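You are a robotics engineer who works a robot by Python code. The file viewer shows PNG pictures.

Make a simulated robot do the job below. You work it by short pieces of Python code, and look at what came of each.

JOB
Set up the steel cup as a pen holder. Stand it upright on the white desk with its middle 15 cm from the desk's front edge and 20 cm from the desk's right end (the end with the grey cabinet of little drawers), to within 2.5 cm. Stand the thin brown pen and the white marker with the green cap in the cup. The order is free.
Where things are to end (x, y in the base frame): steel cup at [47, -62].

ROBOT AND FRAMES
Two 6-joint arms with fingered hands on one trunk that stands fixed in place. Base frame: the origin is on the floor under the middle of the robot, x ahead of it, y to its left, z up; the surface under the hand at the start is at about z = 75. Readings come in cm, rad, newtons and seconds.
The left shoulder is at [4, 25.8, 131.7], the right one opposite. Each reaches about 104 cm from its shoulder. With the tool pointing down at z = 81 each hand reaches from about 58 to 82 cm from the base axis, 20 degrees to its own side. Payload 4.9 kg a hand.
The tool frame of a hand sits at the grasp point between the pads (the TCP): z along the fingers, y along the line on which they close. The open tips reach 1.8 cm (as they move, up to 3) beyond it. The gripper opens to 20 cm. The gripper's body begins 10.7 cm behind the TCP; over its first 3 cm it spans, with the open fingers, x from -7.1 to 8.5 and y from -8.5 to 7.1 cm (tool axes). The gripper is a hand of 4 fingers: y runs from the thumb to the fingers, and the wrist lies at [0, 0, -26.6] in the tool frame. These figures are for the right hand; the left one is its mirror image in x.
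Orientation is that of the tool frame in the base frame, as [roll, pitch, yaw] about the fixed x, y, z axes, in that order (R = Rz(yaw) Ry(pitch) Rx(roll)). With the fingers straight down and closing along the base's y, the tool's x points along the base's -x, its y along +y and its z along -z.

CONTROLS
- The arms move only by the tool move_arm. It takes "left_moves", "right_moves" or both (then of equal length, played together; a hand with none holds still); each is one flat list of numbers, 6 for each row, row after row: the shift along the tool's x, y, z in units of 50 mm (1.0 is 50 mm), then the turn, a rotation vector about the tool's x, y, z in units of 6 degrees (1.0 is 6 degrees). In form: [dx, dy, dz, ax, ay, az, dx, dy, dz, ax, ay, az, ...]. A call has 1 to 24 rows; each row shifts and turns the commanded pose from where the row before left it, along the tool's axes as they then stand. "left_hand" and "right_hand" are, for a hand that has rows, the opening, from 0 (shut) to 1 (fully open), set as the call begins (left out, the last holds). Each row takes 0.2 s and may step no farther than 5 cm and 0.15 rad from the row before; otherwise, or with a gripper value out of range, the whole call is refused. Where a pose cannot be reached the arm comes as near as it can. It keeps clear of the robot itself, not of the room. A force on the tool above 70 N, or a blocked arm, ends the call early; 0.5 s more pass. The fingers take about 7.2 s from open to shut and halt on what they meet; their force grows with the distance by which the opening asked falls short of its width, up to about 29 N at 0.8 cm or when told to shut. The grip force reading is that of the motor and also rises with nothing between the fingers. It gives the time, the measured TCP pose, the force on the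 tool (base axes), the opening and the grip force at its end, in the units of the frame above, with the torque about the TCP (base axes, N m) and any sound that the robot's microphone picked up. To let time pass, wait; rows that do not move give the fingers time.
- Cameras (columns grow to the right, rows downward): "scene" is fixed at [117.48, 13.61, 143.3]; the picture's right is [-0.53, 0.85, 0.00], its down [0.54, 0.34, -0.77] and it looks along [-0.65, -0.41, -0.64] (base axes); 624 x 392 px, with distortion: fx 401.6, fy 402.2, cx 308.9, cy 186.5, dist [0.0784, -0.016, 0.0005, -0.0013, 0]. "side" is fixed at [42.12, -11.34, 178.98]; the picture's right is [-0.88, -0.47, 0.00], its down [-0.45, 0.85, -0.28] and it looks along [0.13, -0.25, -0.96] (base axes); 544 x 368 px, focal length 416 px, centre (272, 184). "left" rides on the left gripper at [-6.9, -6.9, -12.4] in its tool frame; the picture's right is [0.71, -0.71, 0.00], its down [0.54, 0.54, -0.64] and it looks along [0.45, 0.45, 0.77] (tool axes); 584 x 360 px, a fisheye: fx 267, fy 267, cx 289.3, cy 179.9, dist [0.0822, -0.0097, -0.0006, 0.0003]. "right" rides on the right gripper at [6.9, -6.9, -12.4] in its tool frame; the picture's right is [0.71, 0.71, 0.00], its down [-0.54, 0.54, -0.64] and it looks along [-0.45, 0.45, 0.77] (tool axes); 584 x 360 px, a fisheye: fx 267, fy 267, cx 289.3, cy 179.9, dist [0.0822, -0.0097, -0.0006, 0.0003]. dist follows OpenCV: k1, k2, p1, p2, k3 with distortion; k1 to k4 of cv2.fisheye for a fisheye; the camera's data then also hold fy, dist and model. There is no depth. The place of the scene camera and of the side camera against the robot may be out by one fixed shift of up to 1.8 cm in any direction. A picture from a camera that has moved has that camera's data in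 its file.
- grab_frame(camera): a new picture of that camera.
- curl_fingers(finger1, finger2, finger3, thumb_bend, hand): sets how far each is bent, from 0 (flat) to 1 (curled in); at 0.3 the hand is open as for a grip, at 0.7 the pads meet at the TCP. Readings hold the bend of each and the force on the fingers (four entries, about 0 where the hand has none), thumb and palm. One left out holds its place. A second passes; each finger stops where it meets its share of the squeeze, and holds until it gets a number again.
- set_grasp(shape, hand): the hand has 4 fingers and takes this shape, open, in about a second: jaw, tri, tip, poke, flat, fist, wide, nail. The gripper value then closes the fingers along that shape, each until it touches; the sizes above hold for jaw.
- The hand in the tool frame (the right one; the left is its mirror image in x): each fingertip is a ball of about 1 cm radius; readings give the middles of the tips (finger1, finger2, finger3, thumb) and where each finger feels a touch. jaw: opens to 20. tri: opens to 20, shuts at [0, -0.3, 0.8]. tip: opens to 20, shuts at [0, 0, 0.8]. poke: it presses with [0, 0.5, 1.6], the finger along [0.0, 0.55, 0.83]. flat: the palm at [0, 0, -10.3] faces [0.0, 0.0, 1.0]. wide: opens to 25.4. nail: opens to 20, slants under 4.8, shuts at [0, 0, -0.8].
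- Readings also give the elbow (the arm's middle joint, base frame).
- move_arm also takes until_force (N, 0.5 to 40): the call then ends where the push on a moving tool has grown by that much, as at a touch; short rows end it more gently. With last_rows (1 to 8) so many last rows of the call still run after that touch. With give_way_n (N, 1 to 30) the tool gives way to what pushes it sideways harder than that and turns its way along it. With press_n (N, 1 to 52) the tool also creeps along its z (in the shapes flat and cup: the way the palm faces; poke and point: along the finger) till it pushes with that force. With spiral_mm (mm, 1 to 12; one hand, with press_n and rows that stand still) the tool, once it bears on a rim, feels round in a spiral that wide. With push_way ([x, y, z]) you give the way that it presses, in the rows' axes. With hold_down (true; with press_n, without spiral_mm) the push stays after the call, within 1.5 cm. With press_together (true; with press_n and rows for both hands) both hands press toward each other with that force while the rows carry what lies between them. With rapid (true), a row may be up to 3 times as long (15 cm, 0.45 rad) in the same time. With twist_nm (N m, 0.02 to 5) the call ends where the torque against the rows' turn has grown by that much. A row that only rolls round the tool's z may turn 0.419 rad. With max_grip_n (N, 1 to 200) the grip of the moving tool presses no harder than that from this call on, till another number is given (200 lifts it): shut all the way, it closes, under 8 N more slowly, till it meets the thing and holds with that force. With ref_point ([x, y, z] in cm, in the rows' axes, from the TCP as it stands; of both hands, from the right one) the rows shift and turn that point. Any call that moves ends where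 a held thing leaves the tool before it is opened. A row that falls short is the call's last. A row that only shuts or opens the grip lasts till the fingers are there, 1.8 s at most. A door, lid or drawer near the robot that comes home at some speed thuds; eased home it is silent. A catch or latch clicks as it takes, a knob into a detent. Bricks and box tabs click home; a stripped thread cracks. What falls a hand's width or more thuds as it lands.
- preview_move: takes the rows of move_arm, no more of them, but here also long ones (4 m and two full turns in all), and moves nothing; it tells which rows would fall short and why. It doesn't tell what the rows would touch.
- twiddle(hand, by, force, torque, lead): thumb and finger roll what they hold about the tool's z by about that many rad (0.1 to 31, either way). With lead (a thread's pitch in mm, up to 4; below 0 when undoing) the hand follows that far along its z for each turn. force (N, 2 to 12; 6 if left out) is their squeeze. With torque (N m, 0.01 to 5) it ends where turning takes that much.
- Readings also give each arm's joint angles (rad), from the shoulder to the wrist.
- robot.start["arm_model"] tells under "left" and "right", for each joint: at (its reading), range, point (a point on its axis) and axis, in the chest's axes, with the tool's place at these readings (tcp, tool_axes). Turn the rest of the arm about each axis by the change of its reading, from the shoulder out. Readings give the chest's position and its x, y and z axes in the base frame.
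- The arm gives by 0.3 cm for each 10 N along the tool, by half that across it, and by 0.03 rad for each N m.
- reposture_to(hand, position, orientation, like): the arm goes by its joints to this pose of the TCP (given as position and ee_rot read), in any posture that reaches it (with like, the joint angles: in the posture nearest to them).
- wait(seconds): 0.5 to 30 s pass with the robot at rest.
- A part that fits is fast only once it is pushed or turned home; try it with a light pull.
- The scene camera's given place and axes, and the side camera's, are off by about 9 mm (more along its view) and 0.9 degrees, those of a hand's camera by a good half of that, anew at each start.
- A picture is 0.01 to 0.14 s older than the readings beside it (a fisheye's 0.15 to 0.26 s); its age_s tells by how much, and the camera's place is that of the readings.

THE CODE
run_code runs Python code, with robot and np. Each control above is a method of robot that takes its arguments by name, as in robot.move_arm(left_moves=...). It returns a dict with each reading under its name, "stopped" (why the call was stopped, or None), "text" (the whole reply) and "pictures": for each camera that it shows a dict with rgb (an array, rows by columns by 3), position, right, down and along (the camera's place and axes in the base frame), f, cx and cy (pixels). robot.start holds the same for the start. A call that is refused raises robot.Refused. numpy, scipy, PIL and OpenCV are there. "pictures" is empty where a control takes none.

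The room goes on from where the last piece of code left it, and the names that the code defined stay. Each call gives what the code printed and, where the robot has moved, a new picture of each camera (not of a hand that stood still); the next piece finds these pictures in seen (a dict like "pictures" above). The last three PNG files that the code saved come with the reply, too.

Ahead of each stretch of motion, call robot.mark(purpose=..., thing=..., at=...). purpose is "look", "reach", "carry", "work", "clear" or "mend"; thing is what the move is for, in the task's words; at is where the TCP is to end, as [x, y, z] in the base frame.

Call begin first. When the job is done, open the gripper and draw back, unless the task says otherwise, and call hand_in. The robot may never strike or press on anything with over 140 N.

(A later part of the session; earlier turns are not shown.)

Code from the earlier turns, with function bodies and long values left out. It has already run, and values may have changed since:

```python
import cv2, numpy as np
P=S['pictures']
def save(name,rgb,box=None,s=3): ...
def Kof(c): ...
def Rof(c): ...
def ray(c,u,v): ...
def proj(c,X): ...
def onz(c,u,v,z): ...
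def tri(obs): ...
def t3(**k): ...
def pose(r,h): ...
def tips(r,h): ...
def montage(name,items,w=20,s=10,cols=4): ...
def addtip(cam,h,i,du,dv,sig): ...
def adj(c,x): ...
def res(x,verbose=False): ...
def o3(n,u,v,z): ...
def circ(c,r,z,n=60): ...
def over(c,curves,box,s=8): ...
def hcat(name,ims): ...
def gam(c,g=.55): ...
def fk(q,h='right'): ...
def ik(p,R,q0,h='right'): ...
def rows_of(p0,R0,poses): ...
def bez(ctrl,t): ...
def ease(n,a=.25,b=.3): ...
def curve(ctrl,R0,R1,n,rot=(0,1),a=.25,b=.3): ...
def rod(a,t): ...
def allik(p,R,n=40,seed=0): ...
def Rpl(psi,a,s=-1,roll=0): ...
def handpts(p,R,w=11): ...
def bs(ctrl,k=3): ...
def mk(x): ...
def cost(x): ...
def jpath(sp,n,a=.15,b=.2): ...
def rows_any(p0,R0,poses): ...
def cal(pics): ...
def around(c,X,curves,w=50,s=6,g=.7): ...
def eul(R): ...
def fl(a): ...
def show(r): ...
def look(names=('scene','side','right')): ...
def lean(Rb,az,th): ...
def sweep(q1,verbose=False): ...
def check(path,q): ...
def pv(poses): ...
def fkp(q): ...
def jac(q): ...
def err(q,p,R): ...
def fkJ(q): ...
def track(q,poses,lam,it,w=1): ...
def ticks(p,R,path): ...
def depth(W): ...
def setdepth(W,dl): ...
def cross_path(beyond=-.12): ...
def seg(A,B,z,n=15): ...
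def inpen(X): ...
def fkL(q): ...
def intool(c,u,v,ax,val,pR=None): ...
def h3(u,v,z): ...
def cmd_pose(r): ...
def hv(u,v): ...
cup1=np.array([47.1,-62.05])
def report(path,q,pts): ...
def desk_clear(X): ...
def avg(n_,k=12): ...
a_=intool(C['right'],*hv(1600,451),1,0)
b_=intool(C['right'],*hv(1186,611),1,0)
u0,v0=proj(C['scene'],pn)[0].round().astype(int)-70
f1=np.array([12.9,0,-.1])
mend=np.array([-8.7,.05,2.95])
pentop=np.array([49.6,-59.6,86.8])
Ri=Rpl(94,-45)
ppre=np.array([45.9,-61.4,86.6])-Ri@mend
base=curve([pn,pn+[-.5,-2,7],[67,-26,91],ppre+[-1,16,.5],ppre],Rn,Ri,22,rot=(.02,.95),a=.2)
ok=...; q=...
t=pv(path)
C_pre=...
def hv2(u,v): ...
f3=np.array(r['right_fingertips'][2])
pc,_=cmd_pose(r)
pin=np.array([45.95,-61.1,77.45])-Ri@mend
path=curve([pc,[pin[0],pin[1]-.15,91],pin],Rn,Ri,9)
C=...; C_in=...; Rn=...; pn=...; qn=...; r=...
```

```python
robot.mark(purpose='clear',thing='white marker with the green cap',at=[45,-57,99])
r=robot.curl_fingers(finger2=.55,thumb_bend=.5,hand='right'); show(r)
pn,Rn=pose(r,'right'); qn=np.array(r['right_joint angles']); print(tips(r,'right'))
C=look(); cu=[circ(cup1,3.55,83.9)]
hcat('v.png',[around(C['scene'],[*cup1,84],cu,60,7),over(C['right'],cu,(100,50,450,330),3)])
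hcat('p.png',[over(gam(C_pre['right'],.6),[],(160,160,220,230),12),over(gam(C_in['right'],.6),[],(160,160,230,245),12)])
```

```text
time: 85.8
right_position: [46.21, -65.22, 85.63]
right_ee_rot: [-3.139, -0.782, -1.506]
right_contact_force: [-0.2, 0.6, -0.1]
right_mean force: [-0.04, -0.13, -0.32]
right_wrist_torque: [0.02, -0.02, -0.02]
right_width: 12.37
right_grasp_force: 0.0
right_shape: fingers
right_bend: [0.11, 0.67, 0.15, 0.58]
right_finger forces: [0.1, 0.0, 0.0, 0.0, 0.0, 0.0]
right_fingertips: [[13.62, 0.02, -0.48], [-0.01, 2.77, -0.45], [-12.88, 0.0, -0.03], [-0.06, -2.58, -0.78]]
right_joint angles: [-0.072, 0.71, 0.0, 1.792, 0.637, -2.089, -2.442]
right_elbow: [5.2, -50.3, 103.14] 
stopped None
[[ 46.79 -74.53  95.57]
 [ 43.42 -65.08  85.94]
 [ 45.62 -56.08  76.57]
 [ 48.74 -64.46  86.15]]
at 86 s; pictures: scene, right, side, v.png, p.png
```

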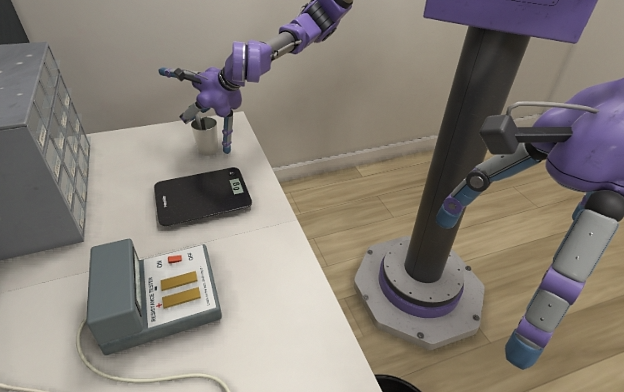

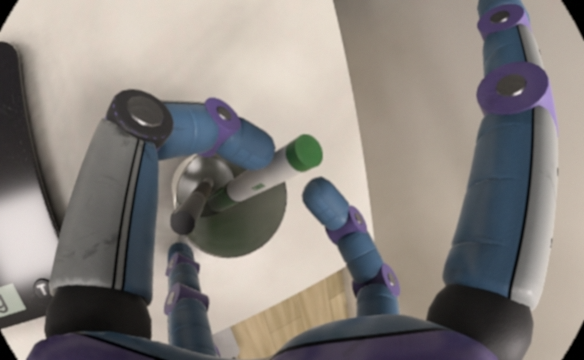

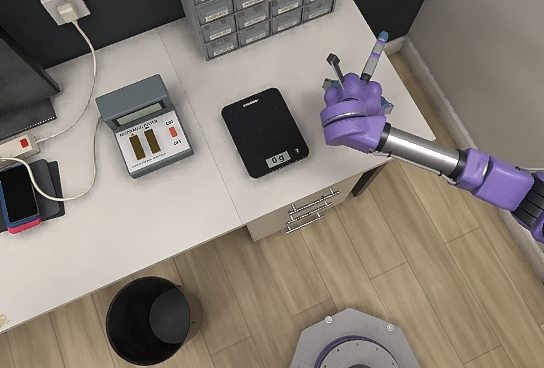

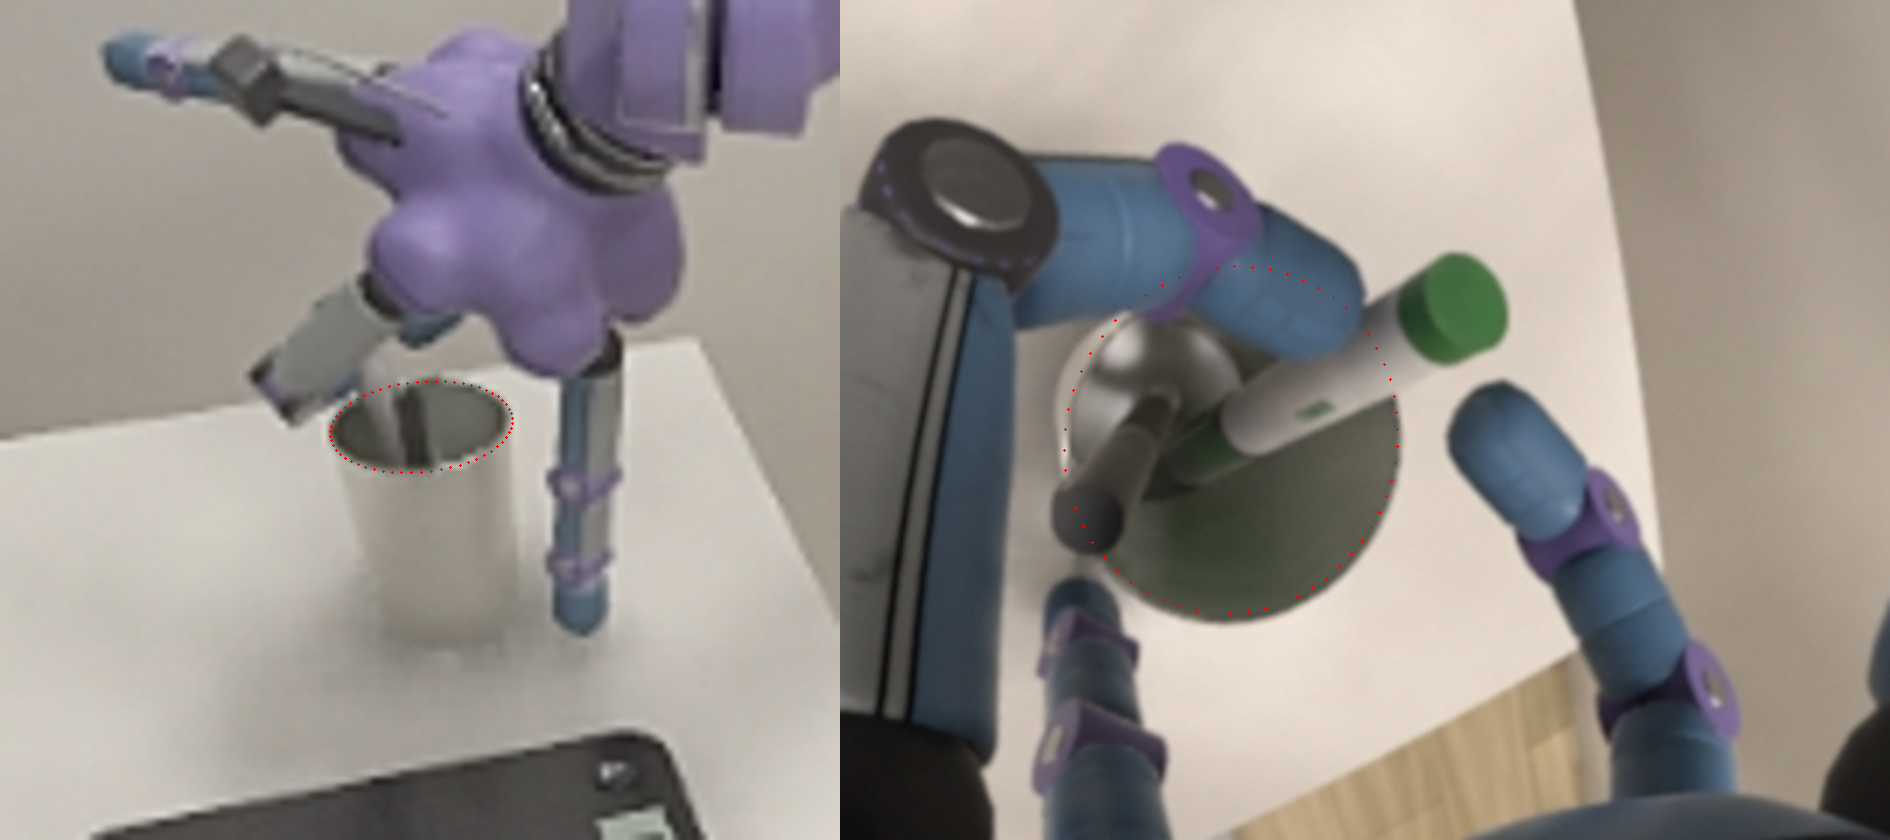

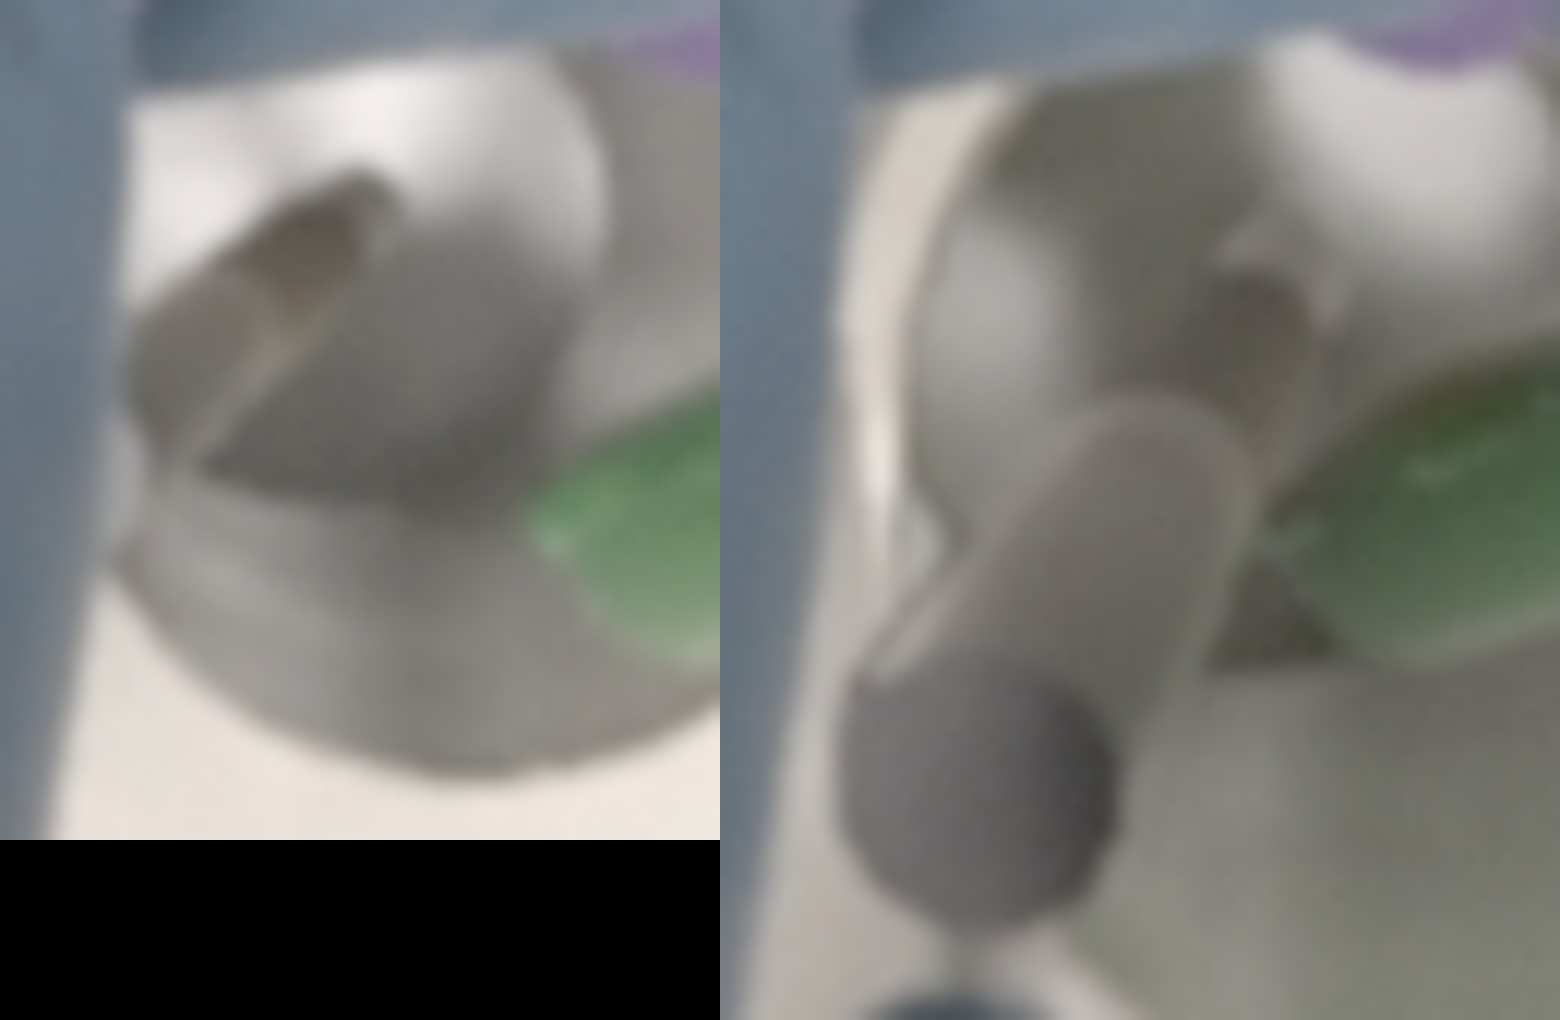

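```python
pc,_=cmd_pose(r); pe=np.array([43.5,-58,99.5]); Re=Rpl(103,-52)
path=curve([pc,pc+[-.15,2.2,8],pe],Rn,Re,12,rot=(.35,1))
q=qn; ok=True
for p,R in path:
    q,e_=ik(p,R,q); T=p+np.array([[0,-2.6,-.8],[0,-5,-2],[0,-4,.8]])@R.T; d=np.linalg.norm(T-pentop,axis=1).min()
    print(p,q,round(e_,2),round(d,1),round(depth(p-26.6*R[:,2]),1)); ok&=e_<.05 and d>3
t=pv(path); print(t,ok)
if ok and t.startswith('every'):
    robot.mark(purpose='clear',thing='white marker with the green cap',at=fl(pe))
    r=robot.move_arm(right_moves=rows_of(pc,Rn,path),right_hand=1); show(r); print(tips(r,'right'))
    C=look(); cu=[circ([47,-62],3.55,83.9)]
    hcat('v.png',[around(C['scene'],[*cup1,84],cu,50,8),around(C['side'],[*cup1,84],cu,50,6),around(C['right'],[*cup1,84],cu,70,4)])
```

```text
[ 46.23 -65.1   86.02] [-0.07  0.71  0.    1.8   0.65 -2.11 -2.43] 0.0 4.1 8.7
[ 46.21 -64.84  86.9 ] [-0.07  0.72  0.    1.82  0.68 -2.14 -2.42] 0.0 4.1 8.4
[ 46.12 -64.37  88.34] [-0.07  0.74  0.    1.85  0.73 -2.19 -2.38] 0.0 4.5 7.8
[ 45.96 -63.73  90.05] [-0.06  0.76  0.    1.89  0.79 -2.26 -2.33] 0.0 5.2 7.1
[ 45.74 -63.    91.72] [-0.07  0.78  0.    1.94  0.84 -2.32 -2.3 ] 0.0 5.7 6.4
[ 45.45 -62.2   93.34] [-0.08  0.8   0.    2.    0.86 -2.36 -2.28] 0.0 6.6 5.7
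[ 45.09 -61.32  94.9 ] [-0.1   0.81  0.    2.05  0.89 -2.41 -2.25] 0.0 7.8 5.0
[ 44.66 -60.36  96.4 ] [-0.12  0.83  0.    2.11  0.91 -2.45 -2.23] 0.0 9.2 4.5
[ 44.19 -59.37  97.8 ] [-0.13  0.84  0.    2.16  0.93 -2.5  -2.21] 0.0 10.6 4.0
[ 43.82 -58.62  98.76] [-0.14  0.84  0.    2.2   0.94 -2.53 -2.19] 0.0 11.7 3.6
[ 43.58 -58.16  99.32] [-0.15  0.84  0.    2.22  0.95 -2.55 -2.19] 0.0 12.3 3.5
[ 43.5 -58.   99.5] [-0.15  0.84  0.    2.23  0.95 -2.56 -2.18] 0.0 12.5 3.4
every row is in reach True
time: 88.6
right_position: [43.54, -57.91, 99.49]
right_ee_rot: [-3.14, -0.912, -1.34]
right_contact_force: [1.2, 0.3, -0.2]
right_wrist_torque: [0.06, -0.01, -0.02]
right_width: 19.81
right_grasp_force: 0.0
right_shape: nail
right_bend: [0.0, 0.3, 0.0, 0.31]
right_finger forces: [0.1, 0.0, 0.0, 0.0, 0.0, 0.1]
right_fingertips: [[14.63, 0.03, -1.41], [0.07, 11.05, 0.87], [-14.61, 0.03, -1.36], [-0.05, -11.01, 0.86]]
right_joint angles: [-0.152, 0.831, 0.0, 2.227, 0.92, -2.545, -2.204]
right_elbow: [3.4, -53.46, 106.3]
right joints allow a turn about the tool's z of: [5.061, -0.698] 
stopped None
[[ 45.3  -65.55 111.92]
 [ 32.95 -61.16  99.  ]
 [ 41.22 -48.16  88.77]
 [ 54.4  -56.01  98.93]]
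at 89 s; pictures: scene, right, side, v.png
```

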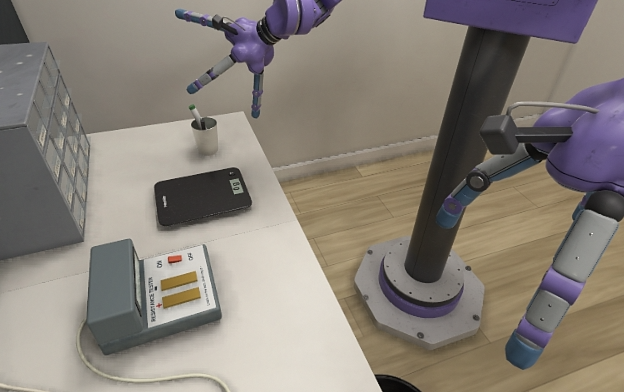

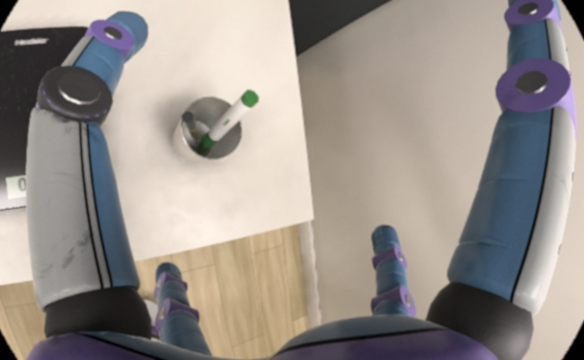

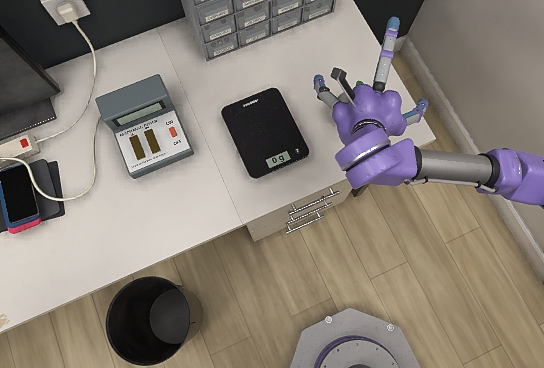

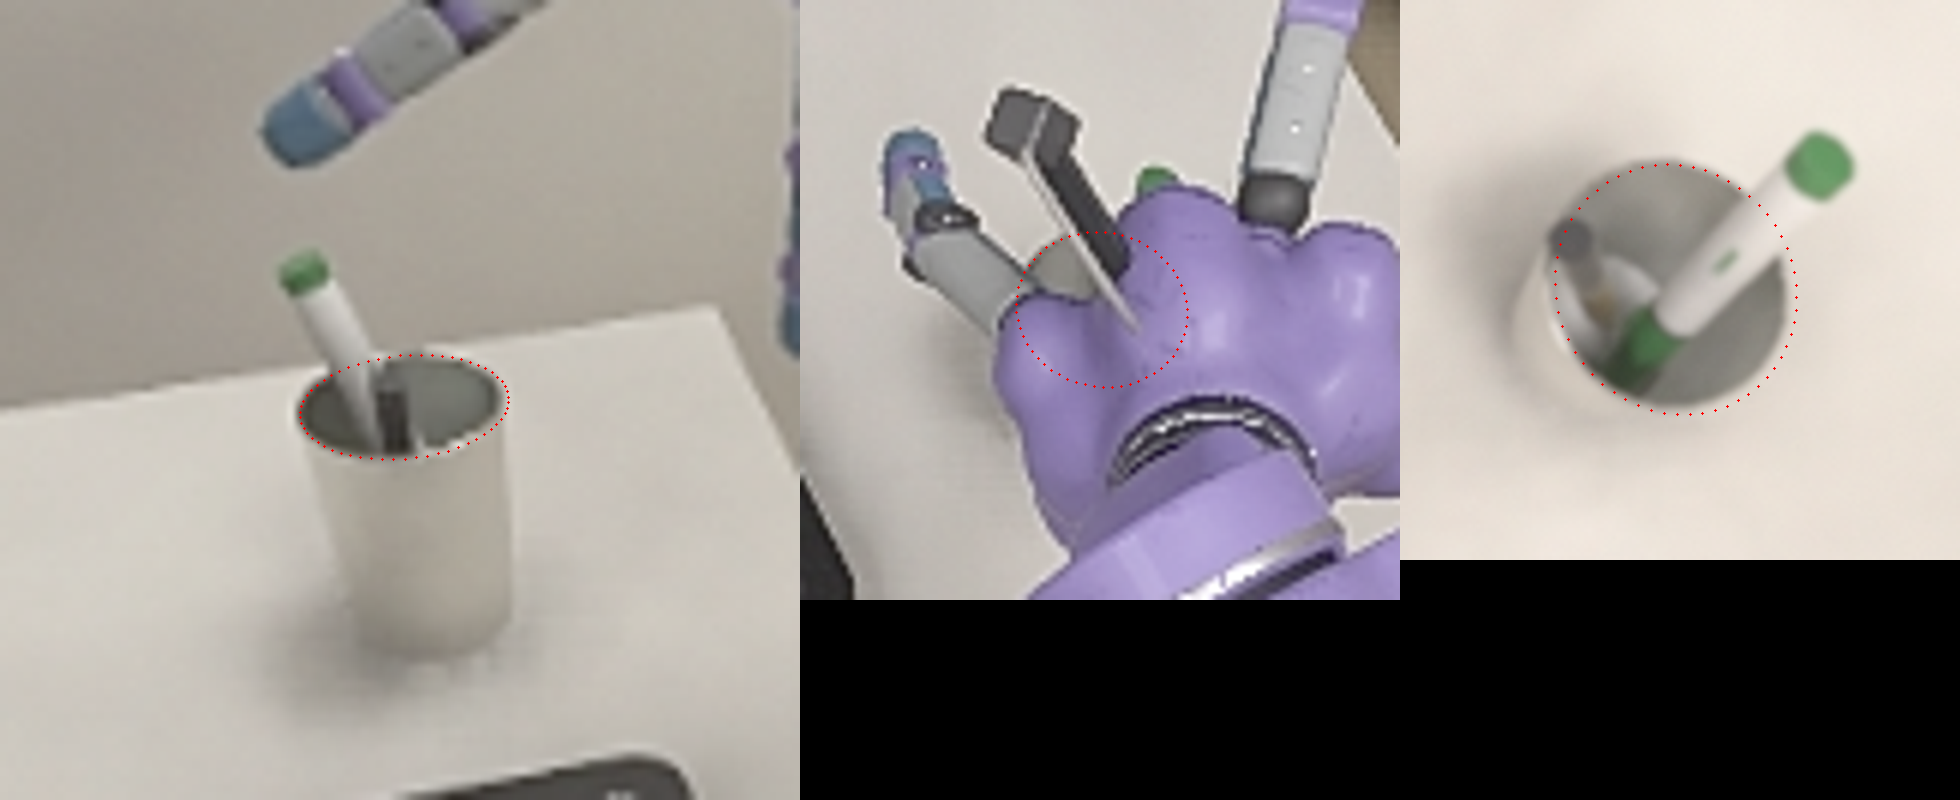

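```python
c_=onz(C['right'],210.8,127.8,83.9); print('cup',c_, tri([(C['right'],210.8,127.8),(C['scene'],203.8,123.6)]))
k=onz(C['right'],313.5,218.5,75); f_=onz(C['right'],140,261,75); e2=onz(C['right'],289.5,2,75)
def dl(a,b): d=(b-a)[:2]/np.linalg.norm((b-a)[:2]); w=(c_-a)[:2]; return abs(d[0]*w[1]-d[1]*w[0])
print('front',dl(k,f_),'right end',dl(k,e2))
mix=((P['scene']['rgb'].astype(float)+C['scene']['rgb'])/2); save('mix.png',mix,(0,80,380,392),3)
```

```text
cup [ 47.35 -61.69  83.9 ] (array([ 47.39, -61.66,  84.09]), [0.05, 0.05])
front 15.075431884158737 right end 20.13909330347268
at 89 s; pictures: mix.png
```

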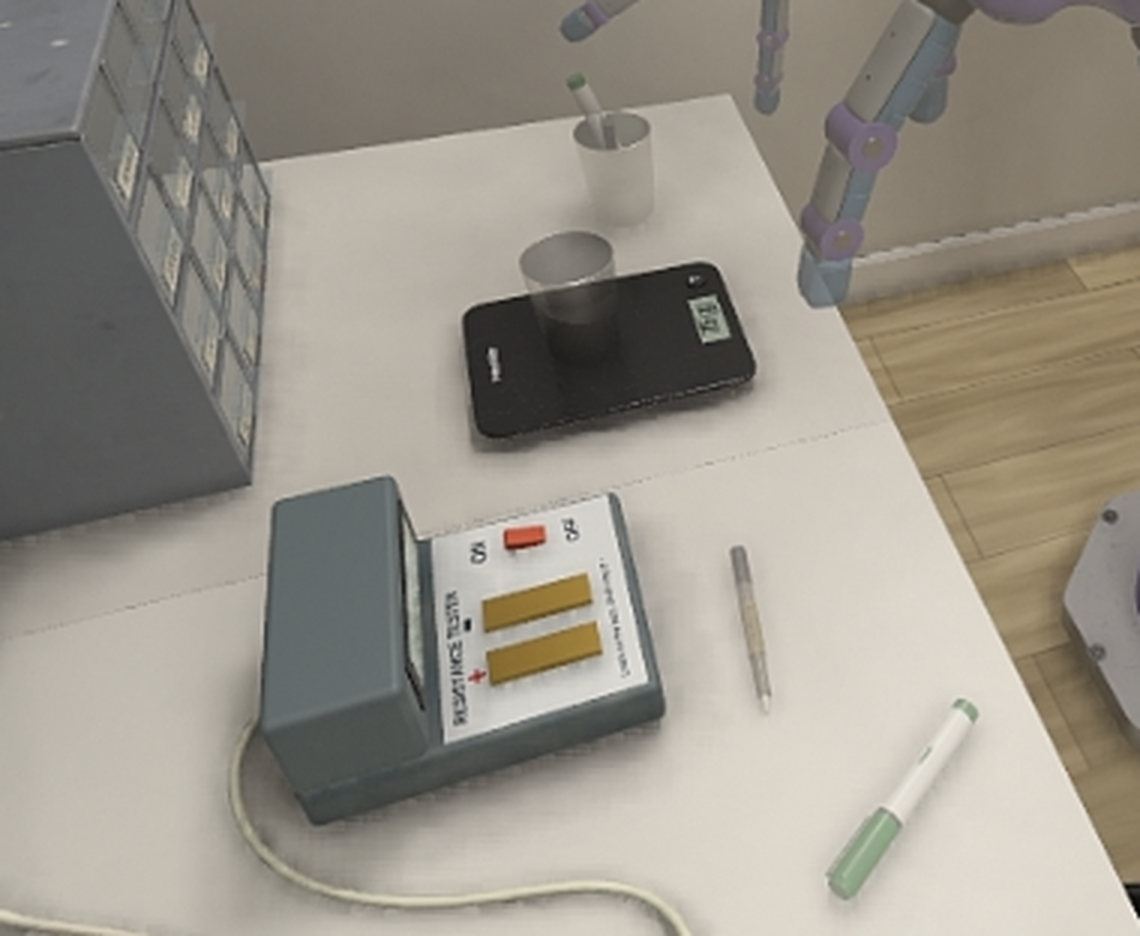

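Request:
hand_in()

```text
Handed in.
```

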